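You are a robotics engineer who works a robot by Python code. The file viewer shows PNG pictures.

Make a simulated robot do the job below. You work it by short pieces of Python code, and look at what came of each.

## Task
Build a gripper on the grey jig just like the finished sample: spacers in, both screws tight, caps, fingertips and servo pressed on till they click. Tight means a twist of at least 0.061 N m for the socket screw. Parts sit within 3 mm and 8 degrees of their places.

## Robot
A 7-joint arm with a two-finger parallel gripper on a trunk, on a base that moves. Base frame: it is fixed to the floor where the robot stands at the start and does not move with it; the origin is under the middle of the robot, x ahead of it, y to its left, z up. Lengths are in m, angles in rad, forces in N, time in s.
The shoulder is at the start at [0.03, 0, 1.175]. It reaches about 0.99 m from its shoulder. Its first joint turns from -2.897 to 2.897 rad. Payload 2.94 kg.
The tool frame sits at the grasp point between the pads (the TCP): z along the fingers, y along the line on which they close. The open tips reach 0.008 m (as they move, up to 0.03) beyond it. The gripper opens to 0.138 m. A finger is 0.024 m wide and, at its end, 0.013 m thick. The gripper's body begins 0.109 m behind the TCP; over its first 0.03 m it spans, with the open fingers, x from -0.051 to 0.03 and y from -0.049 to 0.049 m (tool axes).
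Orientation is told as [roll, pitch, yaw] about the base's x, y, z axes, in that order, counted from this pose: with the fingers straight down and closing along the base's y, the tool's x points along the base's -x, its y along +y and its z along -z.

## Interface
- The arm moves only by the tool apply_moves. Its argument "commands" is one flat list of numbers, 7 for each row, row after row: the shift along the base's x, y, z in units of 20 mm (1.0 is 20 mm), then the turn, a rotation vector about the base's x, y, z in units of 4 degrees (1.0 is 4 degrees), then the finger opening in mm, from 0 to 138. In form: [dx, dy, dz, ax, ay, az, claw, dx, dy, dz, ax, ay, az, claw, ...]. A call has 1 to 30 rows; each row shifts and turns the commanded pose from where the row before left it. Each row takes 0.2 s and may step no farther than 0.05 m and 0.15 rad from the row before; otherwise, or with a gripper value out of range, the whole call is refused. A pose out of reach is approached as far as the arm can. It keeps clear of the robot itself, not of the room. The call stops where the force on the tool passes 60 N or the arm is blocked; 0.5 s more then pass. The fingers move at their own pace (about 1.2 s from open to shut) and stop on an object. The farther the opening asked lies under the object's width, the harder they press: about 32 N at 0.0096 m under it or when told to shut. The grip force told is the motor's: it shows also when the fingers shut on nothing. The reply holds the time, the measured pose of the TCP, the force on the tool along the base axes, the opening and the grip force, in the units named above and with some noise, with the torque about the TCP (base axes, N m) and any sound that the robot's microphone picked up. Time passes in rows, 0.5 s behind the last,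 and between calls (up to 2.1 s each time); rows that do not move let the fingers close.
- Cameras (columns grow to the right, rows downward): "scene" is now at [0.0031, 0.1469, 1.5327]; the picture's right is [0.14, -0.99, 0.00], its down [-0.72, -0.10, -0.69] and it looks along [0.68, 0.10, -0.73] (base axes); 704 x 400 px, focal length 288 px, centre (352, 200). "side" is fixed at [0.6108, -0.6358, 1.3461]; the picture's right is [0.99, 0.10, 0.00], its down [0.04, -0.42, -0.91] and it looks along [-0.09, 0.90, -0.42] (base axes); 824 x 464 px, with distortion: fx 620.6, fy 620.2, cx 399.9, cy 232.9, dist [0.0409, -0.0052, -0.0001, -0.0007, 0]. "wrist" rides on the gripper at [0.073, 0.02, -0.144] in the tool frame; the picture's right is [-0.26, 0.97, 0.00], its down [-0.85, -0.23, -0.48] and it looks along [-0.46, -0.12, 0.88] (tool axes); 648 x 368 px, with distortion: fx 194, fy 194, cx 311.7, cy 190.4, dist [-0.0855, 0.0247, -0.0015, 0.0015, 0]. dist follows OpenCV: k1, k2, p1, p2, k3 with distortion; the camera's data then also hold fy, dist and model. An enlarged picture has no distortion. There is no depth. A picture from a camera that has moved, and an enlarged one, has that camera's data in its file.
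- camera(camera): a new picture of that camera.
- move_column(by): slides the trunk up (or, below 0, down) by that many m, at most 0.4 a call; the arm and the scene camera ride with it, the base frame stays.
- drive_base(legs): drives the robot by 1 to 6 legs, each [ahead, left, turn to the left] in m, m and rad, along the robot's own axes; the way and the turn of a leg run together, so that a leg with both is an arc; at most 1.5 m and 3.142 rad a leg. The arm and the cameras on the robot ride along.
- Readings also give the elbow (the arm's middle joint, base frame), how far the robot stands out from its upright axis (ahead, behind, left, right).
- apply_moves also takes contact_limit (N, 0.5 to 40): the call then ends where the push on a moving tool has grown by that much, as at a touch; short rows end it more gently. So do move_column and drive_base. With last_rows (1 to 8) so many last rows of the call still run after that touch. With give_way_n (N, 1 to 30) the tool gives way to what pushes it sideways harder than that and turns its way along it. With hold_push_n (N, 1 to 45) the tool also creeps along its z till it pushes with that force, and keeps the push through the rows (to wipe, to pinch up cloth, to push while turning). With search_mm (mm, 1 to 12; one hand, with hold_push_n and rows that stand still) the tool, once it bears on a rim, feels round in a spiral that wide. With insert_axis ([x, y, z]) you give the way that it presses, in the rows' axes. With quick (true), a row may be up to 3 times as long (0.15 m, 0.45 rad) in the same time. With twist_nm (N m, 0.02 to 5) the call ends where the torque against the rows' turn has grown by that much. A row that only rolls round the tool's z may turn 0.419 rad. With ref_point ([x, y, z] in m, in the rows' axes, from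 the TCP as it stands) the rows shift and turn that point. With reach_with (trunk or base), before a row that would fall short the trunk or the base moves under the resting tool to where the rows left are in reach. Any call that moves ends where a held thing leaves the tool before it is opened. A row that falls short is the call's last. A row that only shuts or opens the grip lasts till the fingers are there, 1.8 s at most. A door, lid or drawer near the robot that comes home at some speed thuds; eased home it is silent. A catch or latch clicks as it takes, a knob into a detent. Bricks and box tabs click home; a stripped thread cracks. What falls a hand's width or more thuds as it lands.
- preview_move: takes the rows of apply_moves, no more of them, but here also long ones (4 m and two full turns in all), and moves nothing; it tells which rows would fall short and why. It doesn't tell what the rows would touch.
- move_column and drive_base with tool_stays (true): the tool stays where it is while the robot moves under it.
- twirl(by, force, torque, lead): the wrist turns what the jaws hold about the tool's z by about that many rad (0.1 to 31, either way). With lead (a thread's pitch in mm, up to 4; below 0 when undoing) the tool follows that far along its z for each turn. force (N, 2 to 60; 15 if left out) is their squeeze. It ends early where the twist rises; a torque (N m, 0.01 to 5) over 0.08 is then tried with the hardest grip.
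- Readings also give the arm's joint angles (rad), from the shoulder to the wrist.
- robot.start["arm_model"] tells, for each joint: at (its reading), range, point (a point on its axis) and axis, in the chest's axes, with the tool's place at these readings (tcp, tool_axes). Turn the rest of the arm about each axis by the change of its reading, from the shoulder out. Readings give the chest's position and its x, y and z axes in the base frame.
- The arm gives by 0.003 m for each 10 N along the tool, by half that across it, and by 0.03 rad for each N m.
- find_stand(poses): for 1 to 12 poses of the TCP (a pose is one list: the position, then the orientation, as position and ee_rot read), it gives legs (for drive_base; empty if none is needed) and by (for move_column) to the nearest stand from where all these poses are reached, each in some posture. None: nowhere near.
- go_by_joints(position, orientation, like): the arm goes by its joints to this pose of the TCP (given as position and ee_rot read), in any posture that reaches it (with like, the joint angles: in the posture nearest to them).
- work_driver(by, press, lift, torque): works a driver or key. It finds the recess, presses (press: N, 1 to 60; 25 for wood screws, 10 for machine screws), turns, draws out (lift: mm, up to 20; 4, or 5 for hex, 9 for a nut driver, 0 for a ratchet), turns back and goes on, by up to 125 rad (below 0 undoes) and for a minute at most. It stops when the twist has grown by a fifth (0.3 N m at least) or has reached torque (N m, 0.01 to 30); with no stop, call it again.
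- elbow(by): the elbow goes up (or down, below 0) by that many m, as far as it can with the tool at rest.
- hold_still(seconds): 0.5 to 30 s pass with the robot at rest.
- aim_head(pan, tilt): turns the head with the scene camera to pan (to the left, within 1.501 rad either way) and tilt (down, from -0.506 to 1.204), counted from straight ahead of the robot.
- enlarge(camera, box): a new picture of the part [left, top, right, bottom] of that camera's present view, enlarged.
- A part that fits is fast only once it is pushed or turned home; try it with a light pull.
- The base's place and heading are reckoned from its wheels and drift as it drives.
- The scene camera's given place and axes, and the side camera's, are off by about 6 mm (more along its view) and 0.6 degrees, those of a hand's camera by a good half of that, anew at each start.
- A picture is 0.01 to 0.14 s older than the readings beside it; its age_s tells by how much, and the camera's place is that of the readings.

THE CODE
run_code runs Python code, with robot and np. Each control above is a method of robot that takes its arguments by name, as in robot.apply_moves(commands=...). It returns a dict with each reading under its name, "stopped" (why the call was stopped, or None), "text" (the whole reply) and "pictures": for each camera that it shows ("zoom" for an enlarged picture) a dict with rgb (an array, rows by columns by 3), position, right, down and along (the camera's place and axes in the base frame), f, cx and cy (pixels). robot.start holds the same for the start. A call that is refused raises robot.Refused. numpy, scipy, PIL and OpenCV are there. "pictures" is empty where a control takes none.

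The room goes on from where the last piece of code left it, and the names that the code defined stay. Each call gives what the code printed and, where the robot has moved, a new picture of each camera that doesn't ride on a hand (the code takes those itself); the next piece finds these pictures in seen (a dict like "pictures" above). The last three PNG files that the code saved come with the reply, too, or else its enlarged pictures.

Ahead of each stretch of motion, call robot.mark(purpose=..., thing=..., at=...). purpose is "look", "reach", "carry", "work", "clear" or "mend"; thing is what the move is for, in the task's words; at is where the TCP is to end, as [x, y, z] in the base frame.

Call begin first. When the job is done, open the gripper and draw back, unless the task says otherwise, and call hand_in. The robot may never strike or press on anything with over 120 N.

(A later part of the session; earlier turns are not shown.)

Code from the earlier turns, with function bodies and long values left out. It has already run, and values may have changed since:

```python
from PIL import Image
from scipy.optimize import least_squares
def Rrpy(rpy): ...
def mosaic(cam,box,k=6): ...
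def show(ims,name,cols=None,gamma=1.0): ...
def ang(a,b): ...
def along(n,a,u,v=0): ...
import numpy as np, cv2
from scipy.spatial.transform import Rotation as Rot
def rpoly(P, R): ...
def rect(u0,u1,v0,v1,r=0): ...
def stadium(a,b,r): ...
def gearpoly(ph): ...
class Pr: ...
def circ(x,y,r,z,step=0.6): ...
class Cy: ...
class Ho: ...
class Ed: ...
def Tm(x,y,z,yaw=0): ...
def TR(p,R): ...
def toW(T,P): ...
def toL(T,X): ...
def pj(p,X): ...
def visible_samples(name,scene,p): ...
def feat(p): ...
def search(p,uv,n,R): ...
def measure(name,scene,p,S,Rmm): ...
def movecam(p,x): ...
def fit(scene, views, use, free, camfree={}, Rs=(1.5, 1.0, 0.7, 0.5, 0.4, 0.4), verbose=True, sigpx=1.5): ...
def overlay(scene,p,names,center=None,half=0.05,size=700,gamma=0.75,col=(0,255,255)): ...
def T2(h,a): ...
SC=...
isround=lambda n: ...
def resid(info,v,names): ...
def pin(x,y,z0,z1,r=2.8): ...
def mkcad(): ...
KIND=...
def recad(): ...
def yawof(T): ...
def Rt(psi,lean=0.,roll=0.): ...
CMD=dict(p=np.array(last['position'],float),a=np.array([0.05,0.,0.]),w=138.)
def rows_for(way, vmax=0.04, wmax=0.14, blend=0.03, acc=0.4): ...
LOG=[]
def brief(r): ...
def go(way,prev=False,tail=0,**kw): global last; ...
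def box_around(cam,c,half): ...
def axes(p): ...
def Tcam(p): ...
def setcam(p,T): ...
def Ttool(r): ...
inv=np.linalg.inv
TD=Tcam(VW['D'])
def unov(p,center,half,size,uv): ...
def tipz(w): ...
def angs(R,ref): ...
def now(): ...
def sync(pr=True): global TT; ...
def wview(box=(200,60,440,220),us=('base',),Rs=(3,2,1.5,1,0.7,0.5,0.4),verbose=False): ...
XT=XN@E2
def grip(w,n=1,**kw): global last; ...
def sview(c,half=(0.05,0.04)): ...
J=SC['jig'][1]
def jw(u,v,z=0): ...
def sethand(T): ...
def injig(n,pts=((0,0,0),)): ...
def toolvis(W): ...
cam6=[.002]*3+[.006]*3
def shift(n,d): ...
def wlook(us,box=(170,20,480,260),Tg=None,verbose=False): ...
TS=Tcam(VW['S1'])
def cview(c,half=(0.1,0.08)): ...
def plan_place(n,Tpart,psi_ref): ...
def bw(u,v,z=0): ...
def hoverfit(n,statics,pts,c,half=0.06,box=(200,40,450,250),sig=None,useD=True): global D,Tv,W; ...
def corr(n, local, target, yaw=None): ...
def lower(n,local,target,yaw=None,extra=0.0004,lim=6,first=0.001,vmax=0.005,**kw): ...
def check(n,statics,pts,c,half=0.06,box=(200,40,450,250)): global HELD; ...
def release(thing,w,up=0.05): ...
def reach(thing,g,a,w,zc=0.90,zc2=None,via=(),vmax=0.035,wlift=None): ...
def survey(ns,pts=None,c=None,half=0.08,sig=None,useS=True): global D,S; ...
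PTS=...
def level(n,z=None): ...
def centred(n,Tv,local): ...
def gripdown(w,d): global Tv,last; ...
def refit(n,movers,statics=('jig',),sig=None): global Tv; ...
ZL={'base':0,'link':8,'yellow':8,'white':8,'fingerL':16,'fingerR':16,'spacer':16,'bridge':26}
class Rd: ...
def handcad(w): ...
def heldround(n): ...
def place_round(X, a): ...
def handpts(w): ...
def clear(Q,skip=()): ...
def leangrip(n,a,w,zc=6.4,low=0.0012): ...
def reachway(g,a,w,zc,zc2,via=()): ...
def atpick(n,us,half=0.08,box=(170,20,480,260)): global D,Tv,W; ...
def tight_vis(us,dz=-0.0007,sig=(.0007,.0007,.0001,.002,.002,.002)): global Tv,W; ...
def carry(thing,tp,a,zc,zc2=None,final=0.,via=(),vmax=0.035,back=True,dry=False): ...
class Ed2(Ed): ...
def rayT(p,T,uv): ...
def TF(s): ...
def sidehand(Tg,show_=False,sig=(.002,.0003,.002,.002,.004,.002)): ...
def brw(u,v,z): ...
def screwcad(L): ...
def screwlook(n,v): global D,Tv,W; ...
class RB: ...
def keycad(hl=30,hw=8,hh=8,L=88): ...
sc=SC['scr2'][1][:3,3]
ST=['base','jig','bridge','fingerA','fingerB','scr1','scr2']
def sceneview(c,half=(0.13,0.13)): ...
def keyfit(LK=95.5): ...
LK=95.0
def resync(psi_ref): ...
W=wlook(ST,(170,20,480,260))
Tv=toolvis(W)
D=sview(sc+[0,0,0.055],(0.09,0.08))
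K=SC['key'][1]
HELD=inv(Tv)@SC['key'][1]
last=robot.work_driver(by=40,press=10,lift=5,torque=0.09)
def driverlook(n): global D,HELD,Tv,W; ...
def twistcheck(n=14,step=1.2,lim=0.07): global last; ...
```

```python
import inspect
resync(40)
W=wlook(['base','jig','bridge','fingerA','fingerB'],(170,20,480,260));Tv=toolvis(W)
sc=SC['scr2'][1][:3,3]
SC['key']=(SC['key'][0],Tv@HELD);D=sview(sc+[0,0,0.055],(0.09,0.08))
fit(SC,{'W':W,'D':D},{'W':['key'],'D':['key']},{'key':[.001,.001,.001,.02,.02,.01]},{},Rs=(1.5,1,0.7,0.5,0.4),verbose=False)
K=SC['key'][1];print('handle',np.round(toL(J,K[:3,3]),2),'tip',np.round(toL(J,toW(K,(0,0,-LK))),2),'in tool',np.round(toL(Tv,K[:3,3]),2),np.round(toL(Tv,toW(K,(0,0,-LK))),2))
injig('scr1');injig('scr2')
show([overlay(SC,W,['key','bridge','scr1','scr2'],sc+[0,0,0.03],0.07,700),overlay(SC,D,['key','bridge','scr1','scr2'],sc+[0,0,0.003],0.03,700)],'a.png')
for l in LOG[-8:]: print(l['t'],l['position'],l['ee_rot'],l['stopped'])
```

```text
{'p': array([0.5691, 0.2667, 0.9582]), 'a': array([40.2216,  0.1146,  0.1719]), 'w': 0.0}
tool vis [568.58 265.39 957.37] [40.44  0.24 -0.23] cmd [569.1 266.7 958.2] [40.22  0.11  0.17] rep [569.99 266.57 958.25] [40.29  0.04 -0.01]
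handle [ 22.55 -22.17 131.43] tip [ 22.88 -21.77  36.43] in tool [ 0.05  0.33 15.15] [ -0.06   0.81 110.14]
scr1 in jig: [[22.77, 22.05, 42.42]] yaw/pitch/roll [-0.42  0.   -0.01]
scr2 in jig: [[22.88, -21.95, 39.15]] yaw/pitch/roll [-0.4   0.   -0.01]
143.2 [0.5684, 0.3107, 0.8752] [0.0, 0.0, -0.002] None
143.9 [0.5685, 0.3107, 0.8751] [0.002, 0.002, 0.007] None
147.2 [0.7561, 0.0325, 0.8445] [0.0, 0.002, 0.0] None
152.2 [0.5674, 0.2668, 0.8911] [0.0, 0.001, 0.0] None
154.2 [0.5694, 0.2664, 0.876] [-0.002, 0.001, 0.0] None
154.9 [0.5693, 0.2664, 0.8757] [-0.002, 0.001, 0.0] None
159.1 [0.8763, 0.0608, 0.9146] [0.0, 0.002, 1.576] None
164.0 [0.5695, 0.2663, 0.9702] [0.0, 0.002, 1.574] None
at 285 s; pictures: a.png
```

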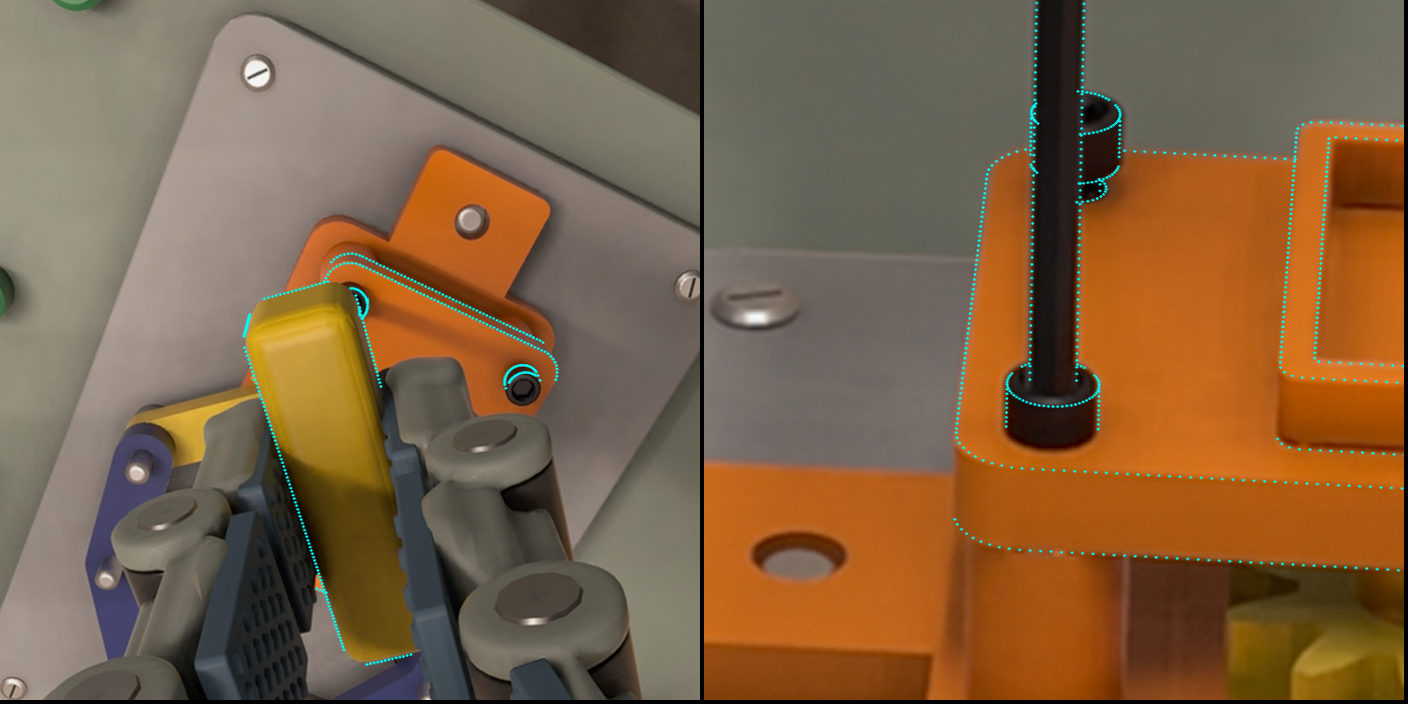

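```python
HELD=inv(Tv)@SC['key'][1]
CMD['p']=np.array([0.5690,0.2661,0.9577]);CMD['a']=np.array([40.25,0.1,0.0])
tipw=toW(SC['key'][1],(0,0,-LK));tg=jw(22.77,22.05,48.6);d=tg-tipw;print(d)
p0=CMD['p'].copy();p1=p0+d
robot.mark(purpose='carry',thing='hex key to the left socket screw',at=p1.tolist())
go([(p0+[0,0,d[2]+0.002],),(p1+[0,0,0.002],),(p1,)],tail=2,vmax=0.02,blend=0.005)
W=wlook(['base','jig','bridge','fingerA','fingerB'],(170,20,480,260));Tv=toolvis(W)
sc=SC['scr1'][1][:3,3]
SC['key']=(SC['key'][0],Tv@HELD);D=sview(sc+[0,0,0.055],(0.09,0.08));S=cview(sc+[0,0,0.03],(0.1,0.1))
K=SC['key'][1];print('pred tip',np.round(toL(J,toW(K,(0,0,-LK))),2))
fit(SC,{'W':W,'D':D},{'W':['key'],'D':['key']},{'key':[.001,.001,.001,.02,.02,.01]},{},Rs=(1.5,1,0.7,0.5,0.4),verbose=False)
K=SC['key'][1];print('handle',np.round(toL(J,K[:3,3]),2),'tip',np.round(toL(J,toW(K,(0,0,-LK))),2),'in tool',np.round(toL(Tv,K[:3,3]),2),np.round(toL(Tv,toW(K,(0,0,-LK))),2))
show([overlay(SC,W,['key','bridge','scr1','scr2'],sc+[0,0,0.03],0.07,600),overlay(SC,D,['key','bridge','scr1','scr2'],sc+[0,0,0.003],0.02,600),overlay(SC,S,['key','bridge','scr1','scr2'],sc+[0,0,0.003],0.04,600)],'a.png')
```

```text
[-0.0004  0.0438  0.0122]
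t 286.6 pos [0.5677, 0.3096, 0.9707] err mm [-0.9 -0.3  0.8] rot err [-0.87  0.67 -0.03] F [-2.2, -4.0, 1.2] Tq [-0.44, 0.29, -0.05] w 0.0158 gf 31.0 stop None {'mean force': [-2.63, -3.81, 1.97]}
   > mean force: [-2.63, -3.81, 1.97]
   > joints allow a turn about the tool's z of: [4.712, -3.491]
tool vis [569.51 309.1  971.94] [40.32 -0.46  0.6 ] cmd [568.59 309.92 969.87] [40.25  0.1   0.  ] rep [568.17 308.36 970.33] [40.11 -1.03 -0.35]
pred tip [22.06 22.31 51.01]
handle [ 23.7   21.72 146.25] tip [21.73 20.66 51.28] in tool [-0.18  0.31 14.89] [  1.25  -0.25 109.88]
at 287 s; pictures: scene, side, a.png
```

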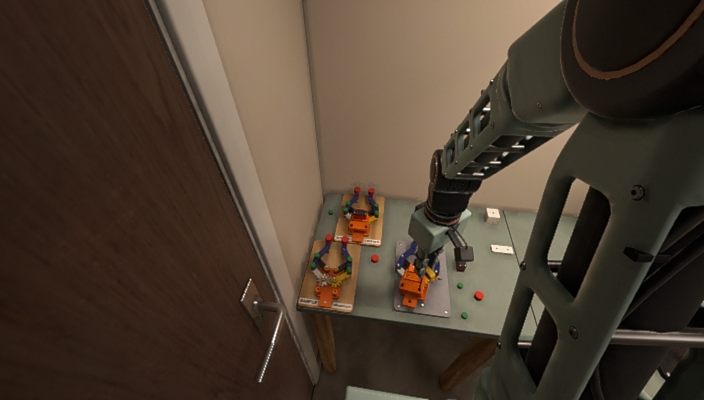

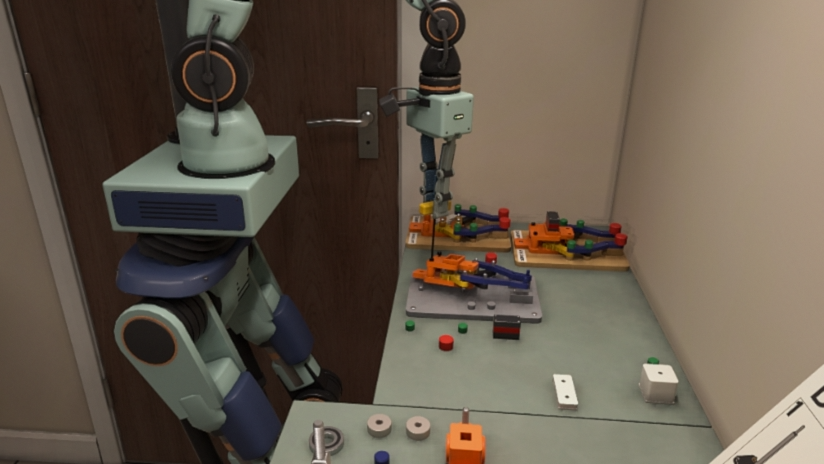

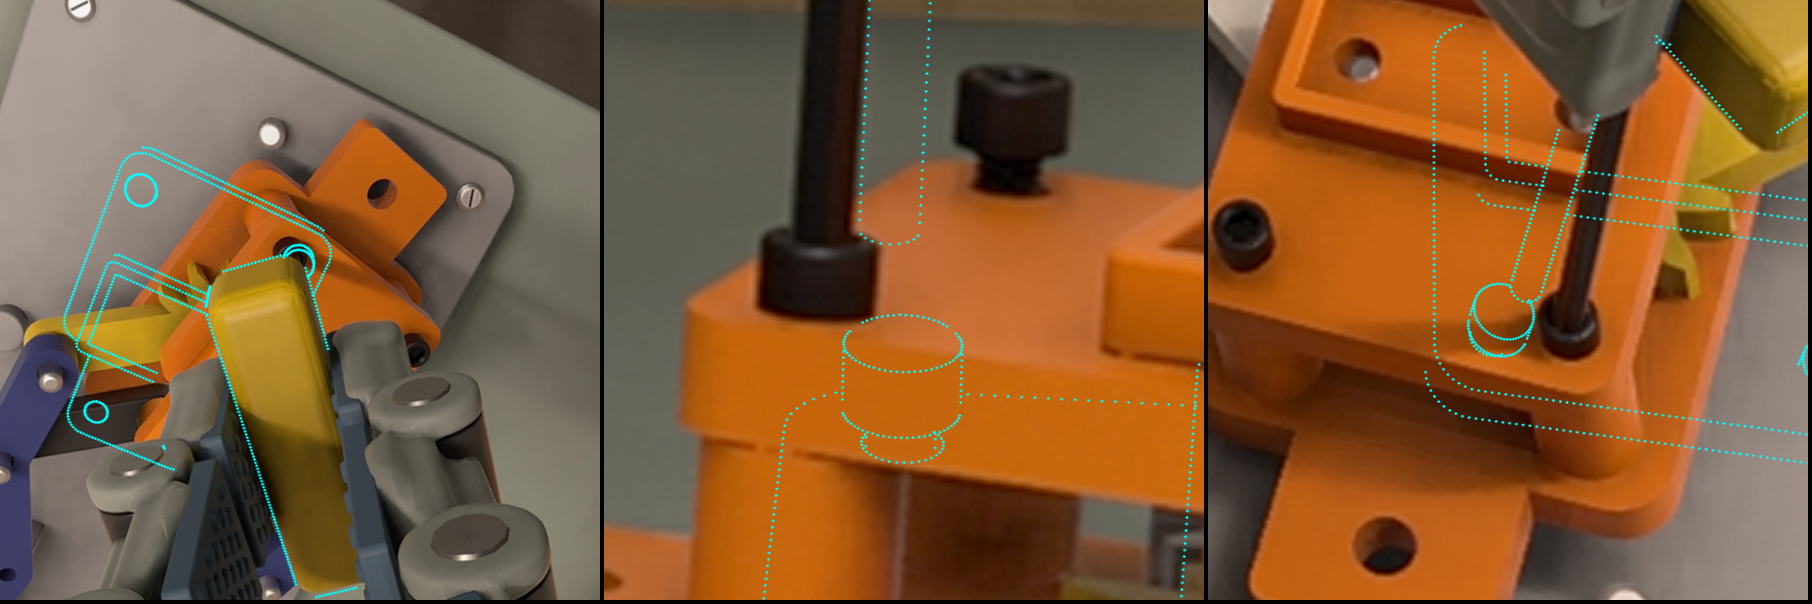

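```python
c=jw(80,20,25)
Dm=mosaic('side',box_around('side',c,(0.13,0.06)))
Sm=mosaic('scene',box_around('scene',c,(0.14,0.14)))
Wm=mosaic('wrist',[120,0,520,368])
for m,n in ((Dm,'a.png'),(Sm,'b.png'),(Wm,'c.png')):
    im=Image.fromarray(m['rgb']);print(im.size);im.thumbnail((1800,1400));im.save(n)
```

```text
(907, 460)
(704, 622)
(2377, 2171)
at 287 s; pictures: a.png, b.png, c.png
```

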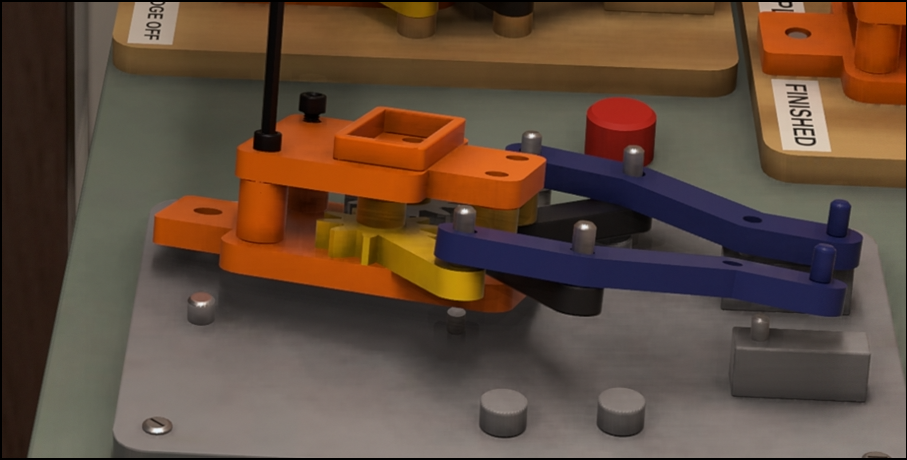

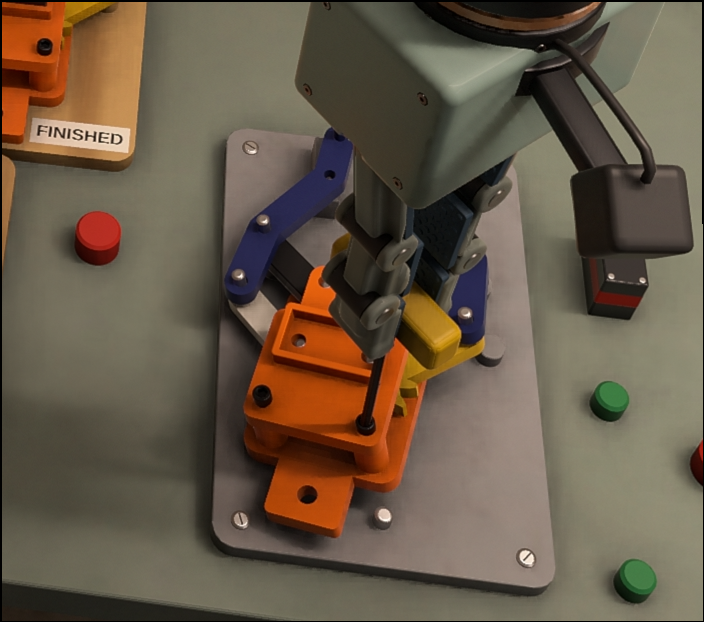

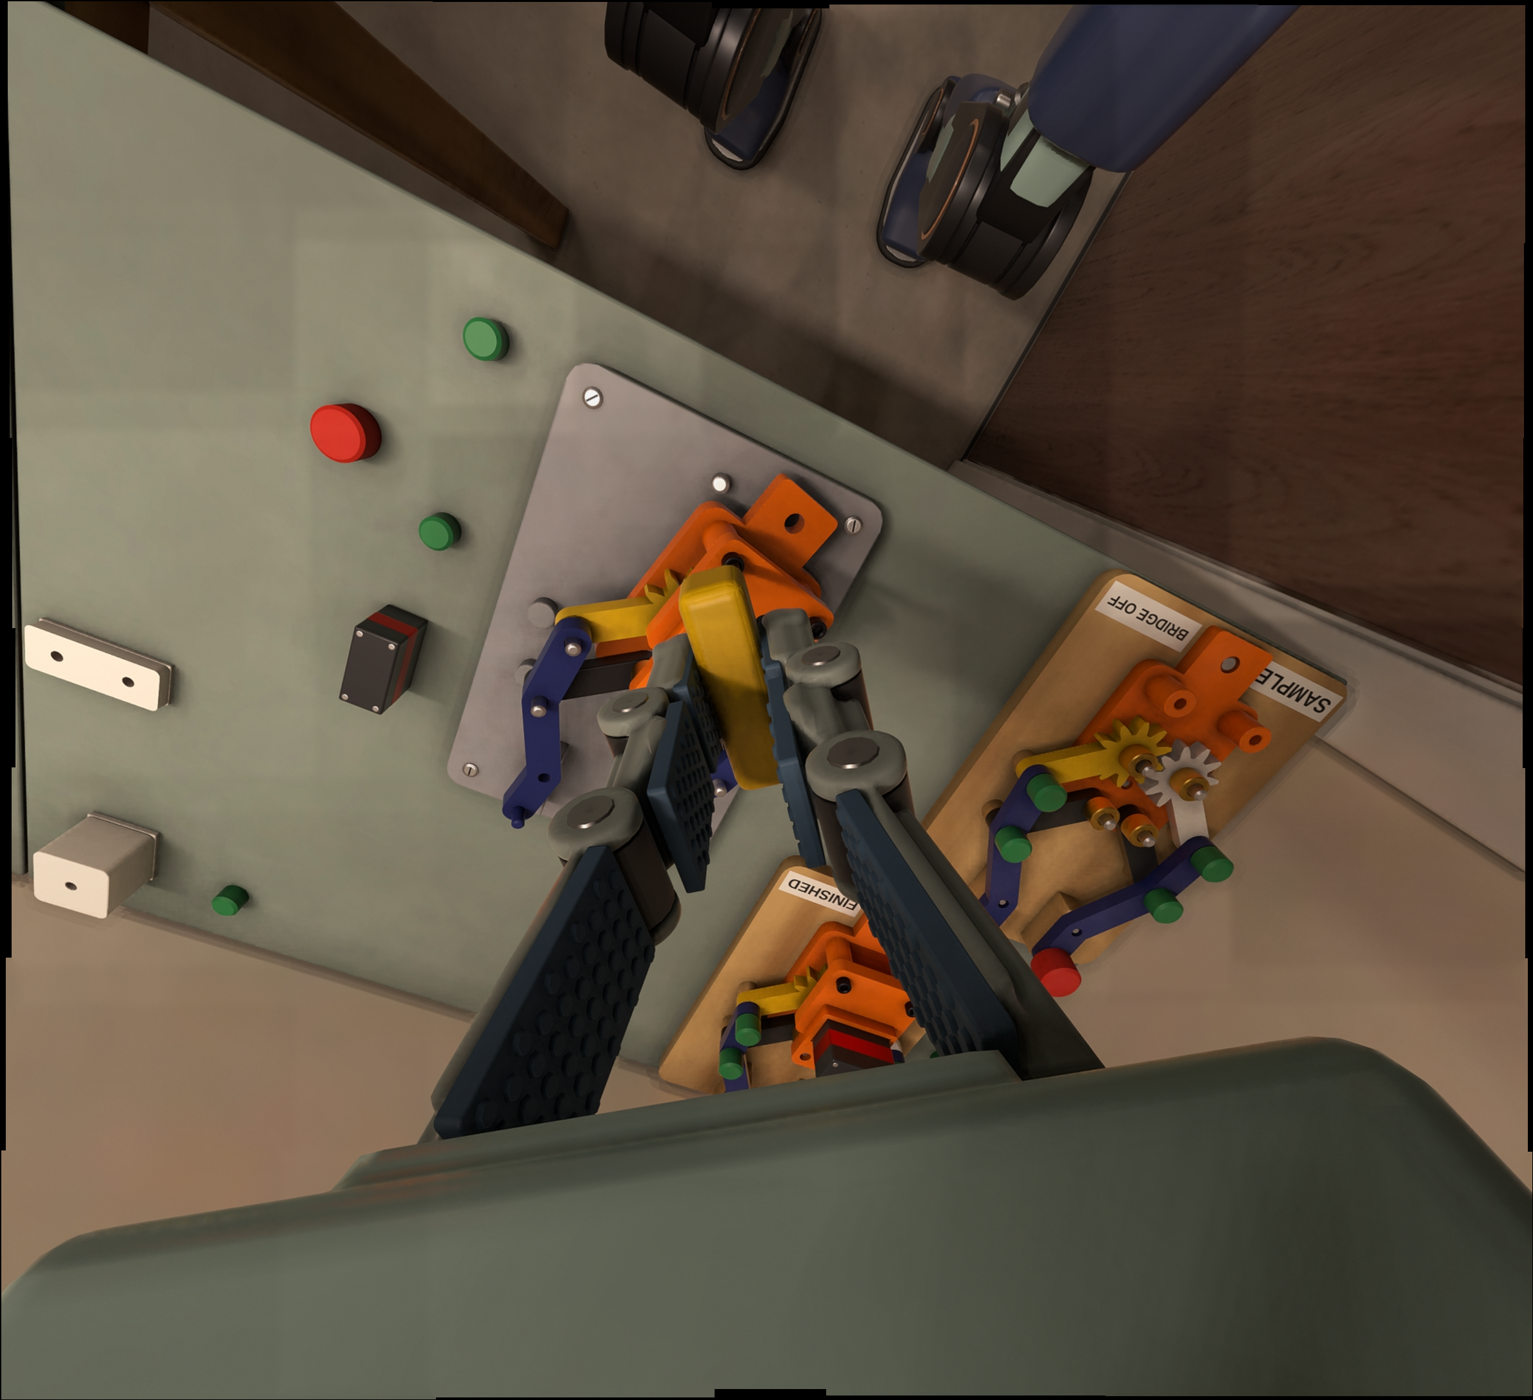

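```python
SC0={k:(v[0],v[1].copy()) for k,v in SC.items()}
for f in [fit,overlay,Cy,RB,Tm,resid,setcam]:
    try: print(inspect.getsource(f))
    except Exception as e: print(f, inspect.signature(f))
```

```text
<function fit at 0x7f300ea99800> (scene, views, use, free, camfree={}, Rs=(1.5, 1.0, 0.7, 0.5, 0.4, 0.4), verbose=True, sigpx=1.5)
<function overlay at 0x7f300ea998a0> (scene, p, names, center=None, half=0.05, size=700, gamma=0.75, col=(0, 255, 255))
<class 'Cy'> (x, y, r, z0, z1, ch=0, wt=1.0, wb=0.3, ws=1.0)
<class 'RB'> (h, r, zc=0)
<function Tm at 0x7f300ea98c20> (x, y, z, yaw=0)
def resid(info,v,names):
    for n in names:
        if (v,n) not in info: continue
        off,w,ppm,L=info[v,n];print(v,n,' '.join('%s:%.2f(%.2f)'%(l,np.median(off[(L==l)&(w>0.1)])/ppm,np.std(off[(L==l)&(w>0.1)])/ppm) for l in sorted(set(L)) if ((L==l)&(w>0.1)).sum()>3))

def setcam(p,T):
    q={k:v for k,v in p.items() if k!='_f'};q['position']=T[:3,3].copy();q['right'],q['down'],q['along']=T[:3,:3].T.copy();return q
at 287 s; pictures: none, as the robot has not moved
```

```python
def desc(pr):
    if isinstance(pr,dict): return {k:(np.round(v,1).tolist() if isinstance(v,np.ndarray) and v.size<10 else (f'arr{v.shape} {np.round(v.min(0),1)}..{np.round(v.max(0),1)}' if isinstance(v,np.ndarray) else v)) for k,v in pr.items()}
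    return pr
for n in ['jig','base','yellow','white','linkR','linkL','fingerA','fingerB','bridge','scr2','spN']:
    print('==',n);injig(n)
    for pr in SC[n][0]: print('  ',str(desc(pr))[:260])
print(PTS,ZL,KIND)
```

```text
== jig
jig in jig: [[0.0, 0.0, 0.0]] yaw/pitch/roll [-0.  0.  0.]
   <Pr object at 0x7f300ea9b570>
   <Cy object at 0x7f300ea9b610>
   <Cy object at 0x7f300ea9b6b0>
   <Cy object at 0x7f300ea9b750>
   <Cy object at 0x7f300ea9b7f0>
   <Pr object at 0x7f300ea9b890>
   <Cy object at 0x7f300ea9b930>
   <Ho object at 0x7f300eabda90>
   <Ho object at 0x7f300eabdb00>
   <Cy object at 0x7f300ea9b9d0>
   <Cy object at 0x7f300ea9ba70>
   <Pr object at 0x7f300ea9bb10>
   <Cy object at 0x7f300ea9bbb0>
   <Ho object at 0x7f300eabdb70>
   <Ho object at 0x7f300eabdbe0>
== base
base in jig: [[-0.04, -0.04, -0.12]] yaw/pitch/roll [ 0.17 -0.03 -0.11]
   <Pr object at 0x7f300eac52e0>
   <Ho object at 0x7f300ea9a850>
   <Ho object at 0x7f300eaa11c0>
   <Cy object at 0x7f300ea9a8f0>
   <Ho object at 0x7f300ea900d0>
   <Cy object at 0x7f300ea9a990>
   <Cy object at 0x7f300ea9aa30>
   <Cy object at 0x7f300ea9aad0>
   <Ho object at 0x7f300ea922d0>
   <Cy object at 0x7f300ea9ab70>
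   <Cy object at 0x7f300ea9ac10>
== yellow
yellow in jig: [[55.9, -15.43, 8.0]] yaw/pitch/roll [-49.82   0.     0.  ]
   <Pr object at 0x7f300eac5230>
   <Ho object at 0x7f300eabd5c0>
   <Cy object at 0x7f300ea9acb0>
   <Pr object at 0x7f300ea9ad50>
== white
white in jig: [[55.8, 15.09, 8.0]] yaw/pitch/roll [50.22  0.    0.  ]
   <Pr object at 0x7f300eac5230>
   <Ho object at 0x7f300eabd5c0>
   <Cy object at 0x7f300ea9acb0>
   <Pr object at 0x7f300ea9adf0>
== linkR
linkR in jig: [[87.73, 11.54, 8.0]] yaw/pitch/roll [50.24  0.    0.  ]
   <Pr object at 0x7f300eac5230>
   <Ho object at 0x7f300eabd5c0>
   <Cy object at 0x7f300ea9acb0>
== linkL
linkL in jig: [[87.71, -12.19, 8.0]] yaw/pitch/roll [-49.83   0.     0.  ]
   <Pr object at 0x7f300eac5230>
   <Ho object at 0x7f300eabd5c0>
   <Cy object at 0x7f300ea9acb0>
== fingerA
fingerA in jig: [[85.46, 50.71, 16.0]] yaw/pitch/roll [0. 0. 0.]
   <Pr object at 0x7f300ea9b110>
   <Pr object at 0x7f300ea9b1b0>
   <Pr object at 0x7f300ea9b250>
   <Ho object at 0x7f300eabd780>
   <Ho object at 0x7f300eabd7f0>
   <Ho object at 0x7f300eabd860>
   <Cy object at 0x7f300ea9b2f0>
== fingerB
fingerB in jig: [[85.74, -50.47, 16.0]] yaw/pitch/roll [-0.34  0.    0.  ]
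   <Pr object at 0x7f300ea9ae90>
   <Pr object at 0x7f300ea9af30>
   <Pr object at 0x7f300ea9afd0>
   <Ho object at 0x7f300eabd630>
   <Ho object at 0x7f300eabd6a0>
   <Ho object at 0x7f300eabd710>
   <Cy object at 0x7f300ea9b070>
== bridge
bridge in jig: [[22.73, 0.59, 26.32]] yaw/pitch/roll [-0.26  0.39  0.03]
   <Pr object at 0x7f300ea9b390>
   <Pr object at 0x7f300ea9b430>
   <Ed2 object at 0x7f300ed4d010>
   <Ho object at 0x7f300eabd940>
   <Ho object at 0x7f300eabd8d0>
   <Ho object at 0x7f300eabd9b0>
   <Ho object at 0x7f300eabda20>
== scr2
scr2 in jig: [[22.88, -21.95, 39.15]] yaw/pitch/roll [-0.4   0.   -0.01]
   <Rd object at 0x7f300eabb110>
   <Cy object at 0x7f300c324910>
   <Cy object at 0x7f300c3249b0>
== spN
spN in jig: [[56.09, 15.36, 16.0]] yaw/pitch/roll [57.99  0.    0.  ]
   <Rd object at 0x7f300ea94180>
   <Ho object at 0x7f300eabdc50>
{'base': ((0, 0, 0), (73, 0, 0)), 'link': ((0, 0, 0), (46, 0, 24)), 'yellow': ((0, 0, 0), (46, 0, 24)), 'white': ((0, 0, 0), (46, 0, 24)), 'fingerL': ((0, 0, 0), (32, -3.5, 0), (70.4, -26.7, 0)), 'fingerR': ((0, 0, 0), (32, 3.5, 0), (70.4, 26.7, 0)), 'spacer': ((0, 0, 0),), 'cap': ((0, 0, 0),), 'tip': ((0, 0, 0),), 'servo': ((0, 0, 0),), 'screw': ((0, 0, 0),), 'bridge': ((0, 22, 0), (0, -22, 0), (65, 0, 0))} {'base': 0, 'link': 8, 'yellow': 8, 'white': 8, 'fingerL': 16, 'fingerR': 16, 'spacer': 16, 'bridge': 26.3} {'jig': 'jig', 'base': 'base', 'yellow': 'yellow', 'white': 'white', 'linkR': 'link', 'linkL': 'link', 'fingerA': 'fingerL', 'fingerB': 'fingerR', 'bridge': 'bridge', 'servo': 'servo', 'scr1': 'screw', 'scr2': 'screw', 'redR': 'tip', 'redL': 'tip', 'spN': 'spacer', 'spF': 'spacer', 'spL1': 'spacer', 'spL2': 'spacer', 'capN1': 'cap', 'capN2': 'cap', 'capF': 'cap', 'capL': 'cap'}
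at 287 s; pictures: none, as the robot has not moved
```

```python
def dd(pr):
    o={}
    for k,v in vars(pr).items():
        if isinstance(v,np.ndarray):
            o[k]=np.round(v,1).tolist() if v.size<8 else f'{v.shape}{np.round(v.min(0),1)}..{np.round(v.max(0),1)}'
        elif k[0]!='w': o[k]=v
    return type(pr).__name__+' '+str(o)[:230]
for n in ['jig','base','yellow','linkR','fingerA','bridge','scr2']:
    print('==',n)
    for pr in SC[n][0]: print('  ',dd(pr))
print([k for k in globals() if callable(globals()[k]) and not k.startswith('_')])
```

```text
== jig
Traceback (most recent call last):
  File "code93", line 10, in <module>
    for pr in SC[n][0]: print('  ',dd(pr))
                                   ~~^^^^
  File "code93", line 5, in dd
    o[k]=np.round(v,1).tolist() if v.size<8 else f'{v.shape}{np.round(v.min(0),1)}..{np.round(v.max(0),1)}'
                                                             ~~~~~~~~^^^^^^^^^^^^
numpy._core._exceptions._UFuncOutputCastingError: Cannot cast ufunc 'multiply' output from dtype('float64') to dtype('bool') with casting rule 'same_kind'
at 287 s; pictures: none, as the robot has not moved
```

```python
def dd(pr):
    o={}
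    for k,v in vars(pr).items():
        if isinstance(v,np.ndarray):
            if v.dtype==bool: continue
            o[k]=np.round(v,1).tolist() if v.size<8 else f'{v.shape}{np.round(v.min(0),1)}..{np.round(v.max(0),1)}'
        elif k[0]!='w': o[k]=v
    return type(pr).__name__+' '+str(o)[:230]
for n in ['jig','base','yellow','linkR','fingerA','bridge','scr2']:
    print('==',n)
    for pr in SC[n][0]: print('  ',dd(pr))
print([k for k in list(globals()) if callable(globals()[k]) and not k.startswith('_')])
```

```text
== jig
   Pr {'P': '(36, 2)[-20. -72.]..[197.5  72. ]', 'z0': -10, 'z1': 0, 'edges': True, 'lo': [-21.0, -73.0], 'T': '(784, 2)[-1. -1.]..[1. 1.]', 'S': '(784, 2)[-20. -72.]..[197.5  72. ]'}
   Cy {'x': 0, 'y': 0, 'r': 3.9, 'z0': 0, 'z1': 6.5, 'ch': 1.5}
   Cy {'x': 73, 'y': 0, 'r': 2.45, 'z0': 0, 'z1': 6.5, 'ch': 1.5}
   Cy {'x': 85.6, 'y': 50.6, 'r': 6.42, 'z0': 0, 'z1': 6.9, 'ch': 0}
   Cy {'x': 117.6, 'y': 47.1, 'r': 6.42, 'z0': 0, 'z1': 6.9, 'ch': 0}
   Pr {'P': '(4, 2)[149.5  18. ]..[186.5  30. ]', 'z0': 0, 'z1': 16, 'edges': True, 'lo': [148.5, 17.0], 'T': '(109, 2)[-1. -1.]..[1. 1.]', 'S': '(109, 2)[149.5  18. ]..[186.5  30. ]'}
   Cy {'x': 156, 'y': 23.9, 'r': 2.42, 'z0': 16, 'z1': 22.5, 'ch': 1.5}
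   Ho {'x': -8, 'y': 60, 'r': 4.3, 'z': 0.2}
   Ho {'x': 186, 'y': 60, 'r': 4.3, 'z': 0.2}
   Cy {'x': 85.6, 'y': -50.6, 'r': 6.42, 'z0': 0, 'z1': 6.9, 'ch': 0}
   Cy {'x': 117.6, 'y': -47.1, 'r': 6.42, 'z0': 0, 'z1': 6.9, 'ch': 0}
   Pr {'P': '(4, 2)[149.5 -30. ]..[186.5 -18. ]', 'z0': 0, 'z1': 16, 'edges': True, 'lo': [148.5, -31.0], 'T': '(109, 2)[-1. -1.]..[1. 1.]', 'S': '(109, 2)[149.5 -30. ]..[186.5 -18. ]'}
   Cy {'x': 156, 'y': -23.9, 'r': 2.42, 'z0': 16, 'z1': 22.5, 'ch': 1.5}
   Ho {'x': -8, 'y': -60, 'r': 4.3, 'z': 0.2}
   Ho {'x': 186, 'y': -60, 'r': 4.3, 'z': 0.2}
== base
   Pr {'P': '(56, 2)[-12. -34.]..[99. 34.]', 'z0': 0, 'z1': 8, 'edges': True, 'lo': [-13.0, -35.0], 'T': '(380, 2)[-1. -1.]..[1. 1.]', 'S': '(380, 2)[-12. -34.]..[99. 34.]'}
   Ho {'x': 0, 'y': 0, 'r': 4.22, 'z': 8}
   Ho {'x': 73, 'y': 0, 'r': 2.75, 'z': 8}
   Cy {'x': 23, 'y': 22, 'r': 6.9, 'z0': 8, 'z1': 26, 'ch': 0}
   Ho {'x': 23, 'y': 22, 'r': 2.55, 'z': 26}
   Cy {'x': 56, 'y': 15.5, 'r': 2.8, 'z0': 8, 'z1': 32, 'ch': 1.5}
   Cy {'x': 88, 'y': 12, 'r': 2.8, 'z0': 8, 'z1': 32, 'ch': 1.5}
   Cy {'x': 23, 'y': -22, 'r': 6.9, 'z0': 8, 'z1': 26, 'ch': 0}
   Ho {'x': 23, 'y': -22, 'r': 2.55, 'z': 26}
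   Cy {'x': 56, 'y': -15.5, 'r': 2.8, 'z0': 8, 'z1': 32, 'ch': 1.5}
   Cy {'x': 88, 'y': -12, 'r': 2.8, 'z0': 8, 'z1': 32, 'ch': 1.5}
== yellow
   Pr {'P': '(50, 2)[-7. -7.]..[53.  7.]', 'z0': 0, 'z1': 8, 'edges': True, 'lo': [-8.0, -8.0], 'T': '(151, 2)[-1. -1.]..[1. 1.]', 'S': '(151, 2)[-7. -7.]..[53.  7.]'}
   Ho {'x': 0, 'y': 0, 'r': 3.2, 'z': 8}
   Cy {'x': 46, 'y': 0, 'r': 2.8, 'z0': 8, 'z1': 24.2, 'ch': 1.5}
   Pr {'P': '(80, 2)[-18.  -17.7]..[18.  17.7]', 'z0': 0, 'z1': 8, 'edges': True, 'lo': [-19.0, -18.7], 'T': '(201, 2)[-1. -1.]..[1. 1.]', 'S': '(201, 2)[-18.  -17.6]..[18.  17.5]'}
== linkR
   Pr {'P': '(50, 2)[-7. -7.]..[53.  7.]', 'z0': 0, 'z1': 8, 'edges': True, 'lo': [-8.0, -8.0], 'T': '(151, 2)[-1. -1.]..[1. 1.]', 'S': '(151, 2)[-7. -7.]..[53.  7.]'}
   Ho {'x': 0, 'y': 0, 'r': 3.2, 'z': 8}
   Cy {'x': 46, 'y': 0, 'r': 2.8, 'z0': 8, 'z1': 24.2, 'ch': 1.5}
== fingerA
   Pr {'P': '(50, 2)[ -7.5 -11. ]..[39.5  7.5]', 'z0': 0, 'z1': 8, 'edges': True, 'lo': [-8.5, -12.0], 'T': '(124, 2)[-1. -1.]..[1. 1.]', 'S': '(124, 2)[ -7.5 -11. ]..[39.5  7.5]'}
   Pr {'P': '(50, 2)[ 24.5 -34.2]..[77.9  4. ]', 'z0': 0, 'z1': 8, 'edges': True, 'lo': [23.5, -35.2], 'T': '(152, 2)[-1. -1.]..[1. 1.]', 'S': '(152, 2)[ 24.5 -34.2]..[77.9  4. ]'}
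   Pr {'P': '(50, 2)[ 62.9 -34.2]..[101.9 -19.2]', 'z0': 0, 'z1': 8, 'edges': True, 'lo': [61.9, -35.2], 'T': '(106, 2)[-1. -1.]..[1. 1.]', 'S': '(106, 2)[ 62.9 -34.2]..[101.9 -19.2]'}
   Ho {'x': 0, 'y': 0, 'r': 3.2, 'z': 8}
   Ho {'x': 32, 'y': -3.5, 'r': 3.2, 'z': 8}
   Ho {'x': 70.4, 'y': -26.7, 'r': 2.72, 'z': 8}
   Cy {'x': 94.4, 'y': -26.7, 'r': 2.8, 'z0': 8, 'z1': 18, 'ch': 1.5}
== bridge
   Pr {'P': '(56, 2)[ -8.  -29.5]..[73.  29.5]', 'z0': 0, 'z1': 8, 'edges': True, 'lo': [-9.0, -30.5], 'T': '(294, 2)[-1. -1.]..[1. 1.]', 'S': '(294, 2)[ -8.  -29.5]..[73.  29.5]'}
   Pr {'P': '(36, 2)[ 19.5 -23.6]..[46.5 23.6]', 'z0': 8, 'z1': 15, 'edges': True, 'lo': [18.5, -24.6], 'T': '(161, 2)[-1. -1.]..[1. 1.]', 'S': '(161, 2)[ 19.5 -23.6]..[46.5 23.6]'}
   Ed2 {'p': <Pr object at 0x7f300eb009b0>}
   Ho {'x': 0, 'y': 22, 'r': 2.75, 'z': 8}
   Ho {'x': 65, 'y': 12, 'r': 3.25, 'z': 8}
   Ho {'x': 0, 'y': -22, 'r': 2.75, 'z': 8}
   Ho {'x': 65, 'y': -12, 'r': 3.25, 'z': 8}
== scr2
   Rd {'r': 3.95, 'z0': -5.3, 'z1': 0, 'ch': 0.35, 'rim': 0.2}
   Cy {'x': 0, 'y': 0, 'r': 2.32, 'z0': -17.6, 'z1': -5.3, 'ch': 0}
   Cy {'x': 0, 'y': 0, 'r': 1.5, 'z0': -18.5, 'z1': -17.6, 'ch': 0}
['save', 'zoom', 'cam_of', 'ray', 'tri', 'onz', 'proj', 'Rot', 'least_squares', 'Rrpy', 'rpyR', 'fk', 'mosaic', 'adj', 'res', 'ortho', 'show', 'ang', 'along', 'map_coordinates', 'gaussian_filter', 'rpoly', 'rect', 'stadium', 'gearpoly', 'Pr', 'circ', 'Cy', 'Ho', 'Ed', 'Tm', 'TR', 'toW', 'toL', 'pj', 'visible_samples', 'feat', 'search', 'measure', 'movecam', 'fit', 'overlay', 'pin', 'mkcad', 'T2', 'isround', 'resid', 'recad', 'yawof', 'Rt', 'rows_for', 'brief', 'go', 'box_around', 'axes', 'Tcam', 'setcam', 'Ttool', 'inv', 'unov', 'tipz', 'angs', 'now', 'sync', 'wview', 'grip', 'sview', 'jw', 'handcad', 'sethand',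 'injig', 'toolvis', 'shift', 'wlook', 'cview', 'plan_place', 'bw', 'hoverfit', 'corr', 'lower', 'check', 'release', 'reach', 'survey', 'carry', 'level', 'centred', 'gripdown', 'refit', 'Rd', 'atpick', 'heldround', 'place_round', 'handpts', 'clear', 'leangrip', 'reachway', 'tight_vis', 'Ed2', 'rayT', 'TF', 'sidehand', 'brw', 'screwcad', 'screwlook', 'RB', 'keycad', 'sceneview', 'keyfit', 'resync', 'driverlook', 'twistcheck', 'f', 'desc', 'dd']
at 287 s; pictures: none, as the robot has not moved
```

```python
D=setcam(Dm,TD);S=setcam(Sm,TS)
def pjw(v,X): 
    d=np.array(X)-v['position'];z=d@v['along'];return np.array([v['cx']+v['f']*(d@v['right'])/z,v['cy']+v['f']*(d@v['down'])/z])
obs=[(D,(0,0,8),(207,211)),(D,(22.9,-22,39.15),(267,135)),(D,(22.8,22,42.4),(313,96)),(D,(88,-12,34.3),(496,174)),(D,(88,12,34.3),(517,158)),
     (S,(0,0,8),(307,494)),(S,(22.9,-22,39.15),(366,423)),(S,(22.8,22,42.4),(262,393)),(S,(56,15.5,34.3),(299,340))]
def mk(x): return J@TR(x[:3]*1e-3,Rot.from_euler('ZYX',x[3:6],degrees=True).as_matrix())
def rs(x): 
    T=mk(x);return np.concatenate([pjw(v,toW(T,p))-q for v,p,q in obs])
o=least_squares(rs,[0,30,15,-15,5,0]);print(np.round(o.x,2),np.round(o.fun,1))
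TB=mk(o.x);dT=TB@inv(SC0['base'][1])
ASM=['base','yellow','white','linkR','linkL','fingerA','fingerB','bridge','scr1','scr2','spN','spF','spL1','spL2']
for n in ASM: SC[n]=(SC[n][0],dT@SC0[n][1])
show([overlay(SC,D,ASM+['jig'],jw(90,15,20),0.125,1500)],'a.png')
show([overlay(SC,S,ASM+['jig'],jw(90,15,20),0.125,1000)],'b.png')
```

```text
[ -0.73  32.27   8.71 -15.2   -1.63 -14.48] [ 1.6  0.9  0.3 -1.2 -0.3 -1.5  0.5  0.8 -0.  -0.1 -0.1  1.4 -0.6  0.1 -0.1  0.7  1.2  1.1]
at 287 s; pictures: a.png, b.png
```

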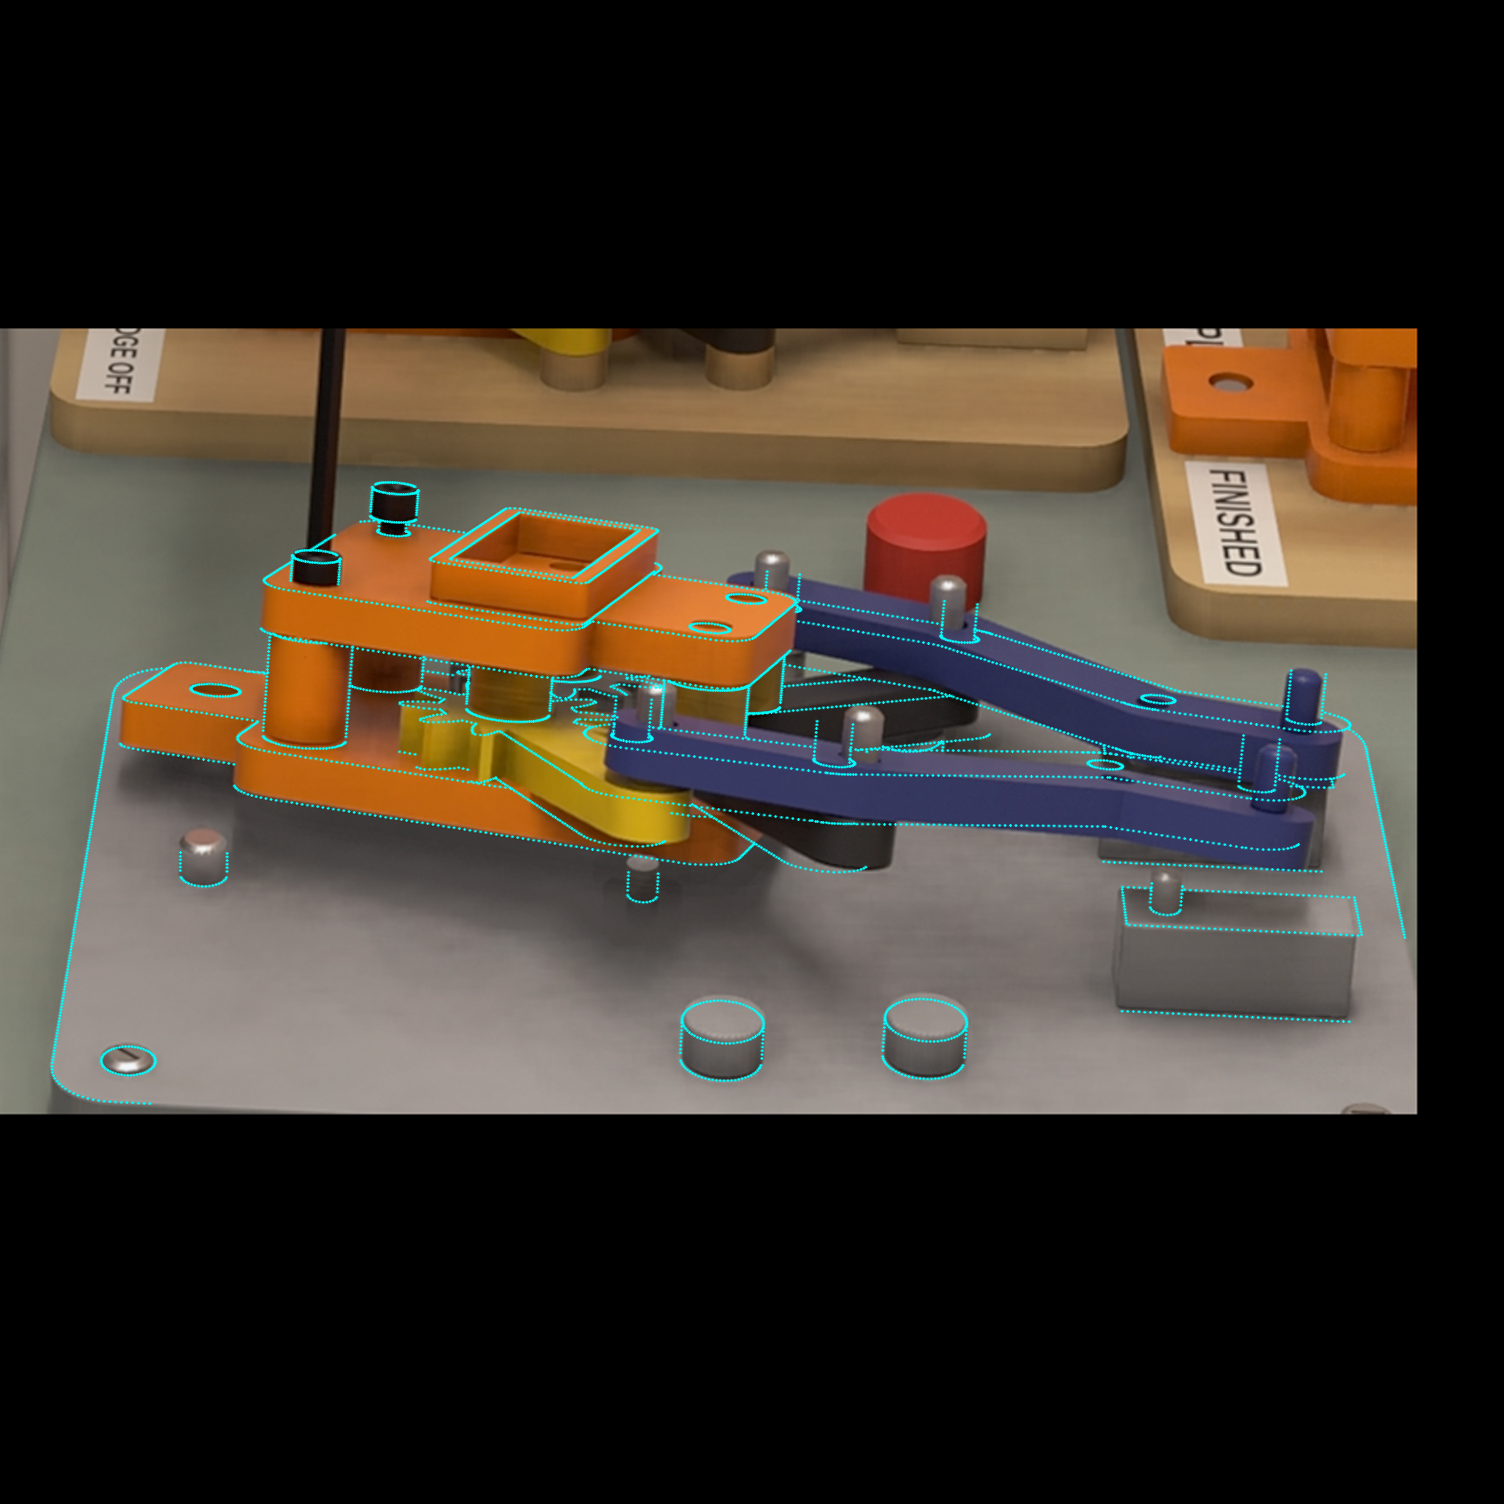

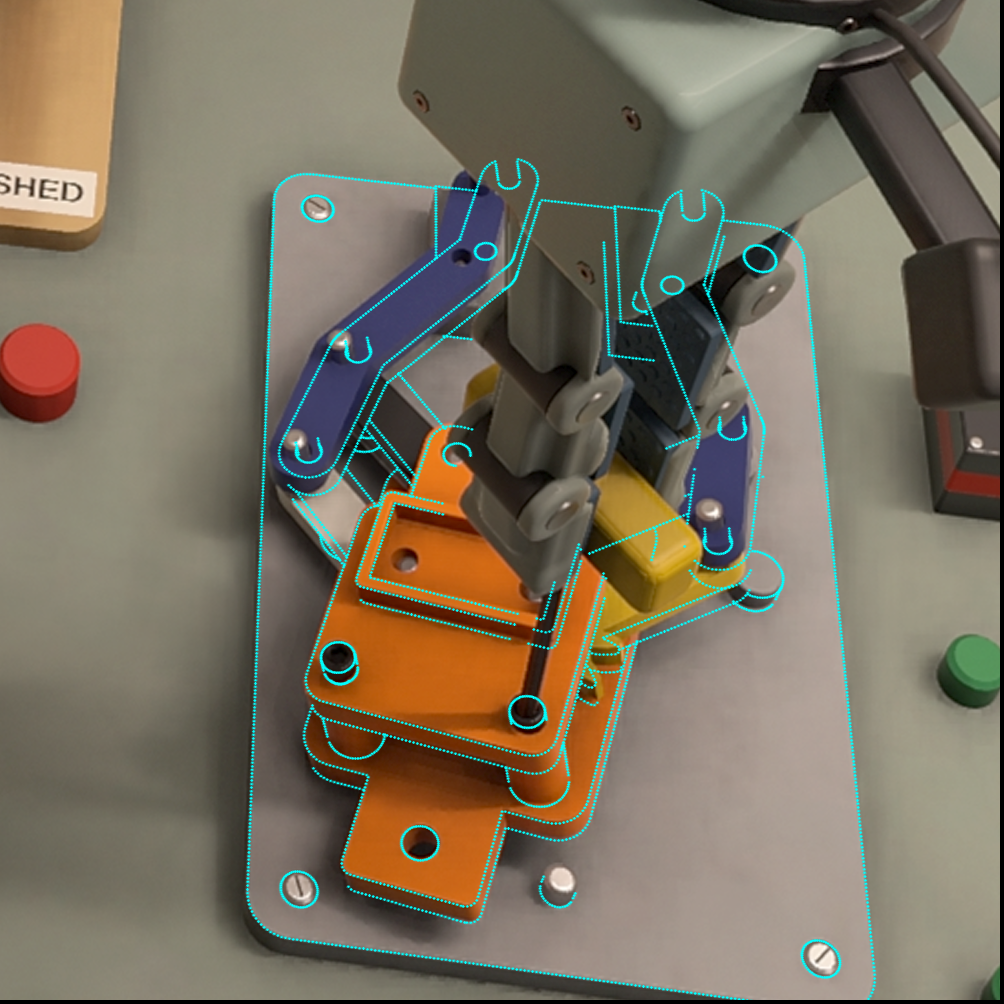

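```python
HELD_key=HELD.copy()
Tg=TR(CMD['p'],Rt(*CMD['a']));sethand(Tg)
Wm2=mosaic('wrist',[150,20,480,280]);W=setcam(Wm2,Tg@XT);W['rep']=Tcam(Wm2)
SC['key']=(SC['key'][0],Tg@HELD)
fit(SC,{'W':W},{'W':['jig','servo','capN1','capN2','redR']},{},{'W':cam6},Rs=(4,3,2.5,2,1.5,1,0.7,0.5,0.4),verbose=False);Tv=toolvis(W);sethand(Tv)
fit(SC,{'S':S},{'S':['jig']},{},{'S':[.001]*3+[.002]*3},Rs=(2,1.5,1,0.7,0.5),verbose=False)
V={'W':W,'D':D,'S':S}
big=[.003,.003,.003,.05,.05,.05]
fit(SC,V,{k:['base','bridge'] for k in V},{'base':big,'bridge':big},{},Rs=(2,1.5,1,0.7,0.5,0.4),verbose=False)
injig('base',PTS['base']);injig('bridge',PTS['bridge'])
dT=SC['base'][1]@inv(SC0['base'][1])
for n in ['scr1','scr2','spN','spF','spL1','spL2']: SC[n]=(SC[n][0],dT@SC0[n][1])
injig('scr2');injig('scr1')
# fingers by hand-picked points
k=2377/1533
Wf=setcam(Wm,Tcam(W))
def pnp(n,obs):
    T0=inv(J)@SC[n][1];x0=np.r_[T0[:3,3]*1e3,Rot.from_matrix(T0[:3,:3]).as_euler('ZYX',degrees=True)]
    o=least_squares(lambda x:np.r_[np.concatenate([pjw(v,toW(mk(x),p))-q for v,p,q in obs]),(x-x0)*0.05],x0);print(n,np.round(o.x,1),np.round(o.fun[:-6],1));SC[n]=(SC[n][0],mk(o.x))
pnp('fingerA',[(D,(70.4,-26.7,8),(752,219)),(D,(94.4,-26.7,18),(840,203)),(D,(32,-3.5,8),(632,175)),(D,(0,0,8),(530,152)),(S,(70.4,-26.7,8),(330,174)),(S,(32,-3.5,8),(262,226)),(S,(0,0,8),(239,280))])
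pnp('fingerB',[(D,(70.4,26.7,8),(732,262)),(D,(94.4,26.7,18),(824,247)),(D,(32,3.5,8),(583,252)),(D,(0,0,8),(463,232)),(Wf,(70.4,26.7,8),np.array((543,777))*k),(Wf,(94.4,26.7,18),np.array((517,823))*k),(Wf,(32,3.5,8),np.array((541,706))*k),(Wf,(0,0,8),np.array((574,645))*k),(S,(0,0,8),(464,319))])
fit(SC,V,{k_:['fingerA','fingerB'] for k_ in V},{'fingerA':big,'fingerB':big},{},Rs=(2,1.5,1,0.7,0.5,0.4),verbose=False)
injig('fingerA',PTS['fingerL']);injig('fingerB',PTS['fingerR'])
show([overlay(SC,D,['base','bridge','fingerA','fingerB','scr1','scr2','jig'],jw(90,15,20),0.115,1400)[380:1050]],'a.png')
sc=SC['scr2'][1][:3,3]
Dz=sview(sc+[0,0,0.005],(0.03,0.02));Sz=cview(sc,(0.04,0.04))
show([overlay(SC,Dz,[],sc,0.012,600),overlay(SC,Sz,[],sc,0.015,600),overlay(SC,W,[],sc,0.02,600)],'b.png')
show([overlay(SC,W,['base','bridge','fingerA','fingerB','scr1','scr2','jig'],jw(80,0,20),0.13,1100)],'c.png')
```

```text
tool vis [567.44 307.72 972.07] [40.24 -0.96 -0.31] cmd [568.59 309.92 969.87] [40.25  0.1   0.  ] rep [568.17 308.36 970.33] [40.11 -1.03 -0.35]
base in jig: [[-0.73, 31.97, 9.06], [69.72, 12.92, 10.85]] yaw/pitch/roll [-15.13  -1.4  -15.05]
bridge in jig: [[28.53, 53.69, 29.24], [16.98, 12.79, 40.62], [85.41, 16.02, 36.59]] yaw/pitch/roll [-15.37  -1.46 -15.  ]
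scr2 in jig: [[17.41, 15.55, 53.21]] yaw/pitch/roll [-15.7   -1.52 -14.93]
scr1 in jig: [[28.95, 57.34, 45.03]] yaw/pitch/roll [-15.71  -1.52 -14.93]
fingerA [ 93.1  65.   16.5 -13.6   2.5 -12.3] [-0.1  0.4  1.1 -0.7  1.8 -0.8  0.3 -0.8  0.2  1.4  1.   2.7 -0.7  1.7]
fingerB [ 72.5 -31.7  41.7 -14.3   2.6 -18.5] [ 1.8  3.   3.4  0.3 -1.3 -1.7  1.7 -3.3  1.4  1.   0.6  3.9  0.1 -7.1  0.5 -2.2  1.1  0.6]
fingerA in jig: [[92.94, 64.44, 16.92], [123.45, 54.17, 16.41], [156.12, 23.53, 18.91]] yaw/pitch/roll [-12.44   1.95  -9.46]
fingerB in jig: [[72.61, -32.04, 41.51], [104.39, -36.44, 38.94], [146.62, -24.03, 30.25]] yaw/pitch/roll [-13.86   2.76 -17.18]
at 287 s; pictures: a.png, b.png, c.png
```

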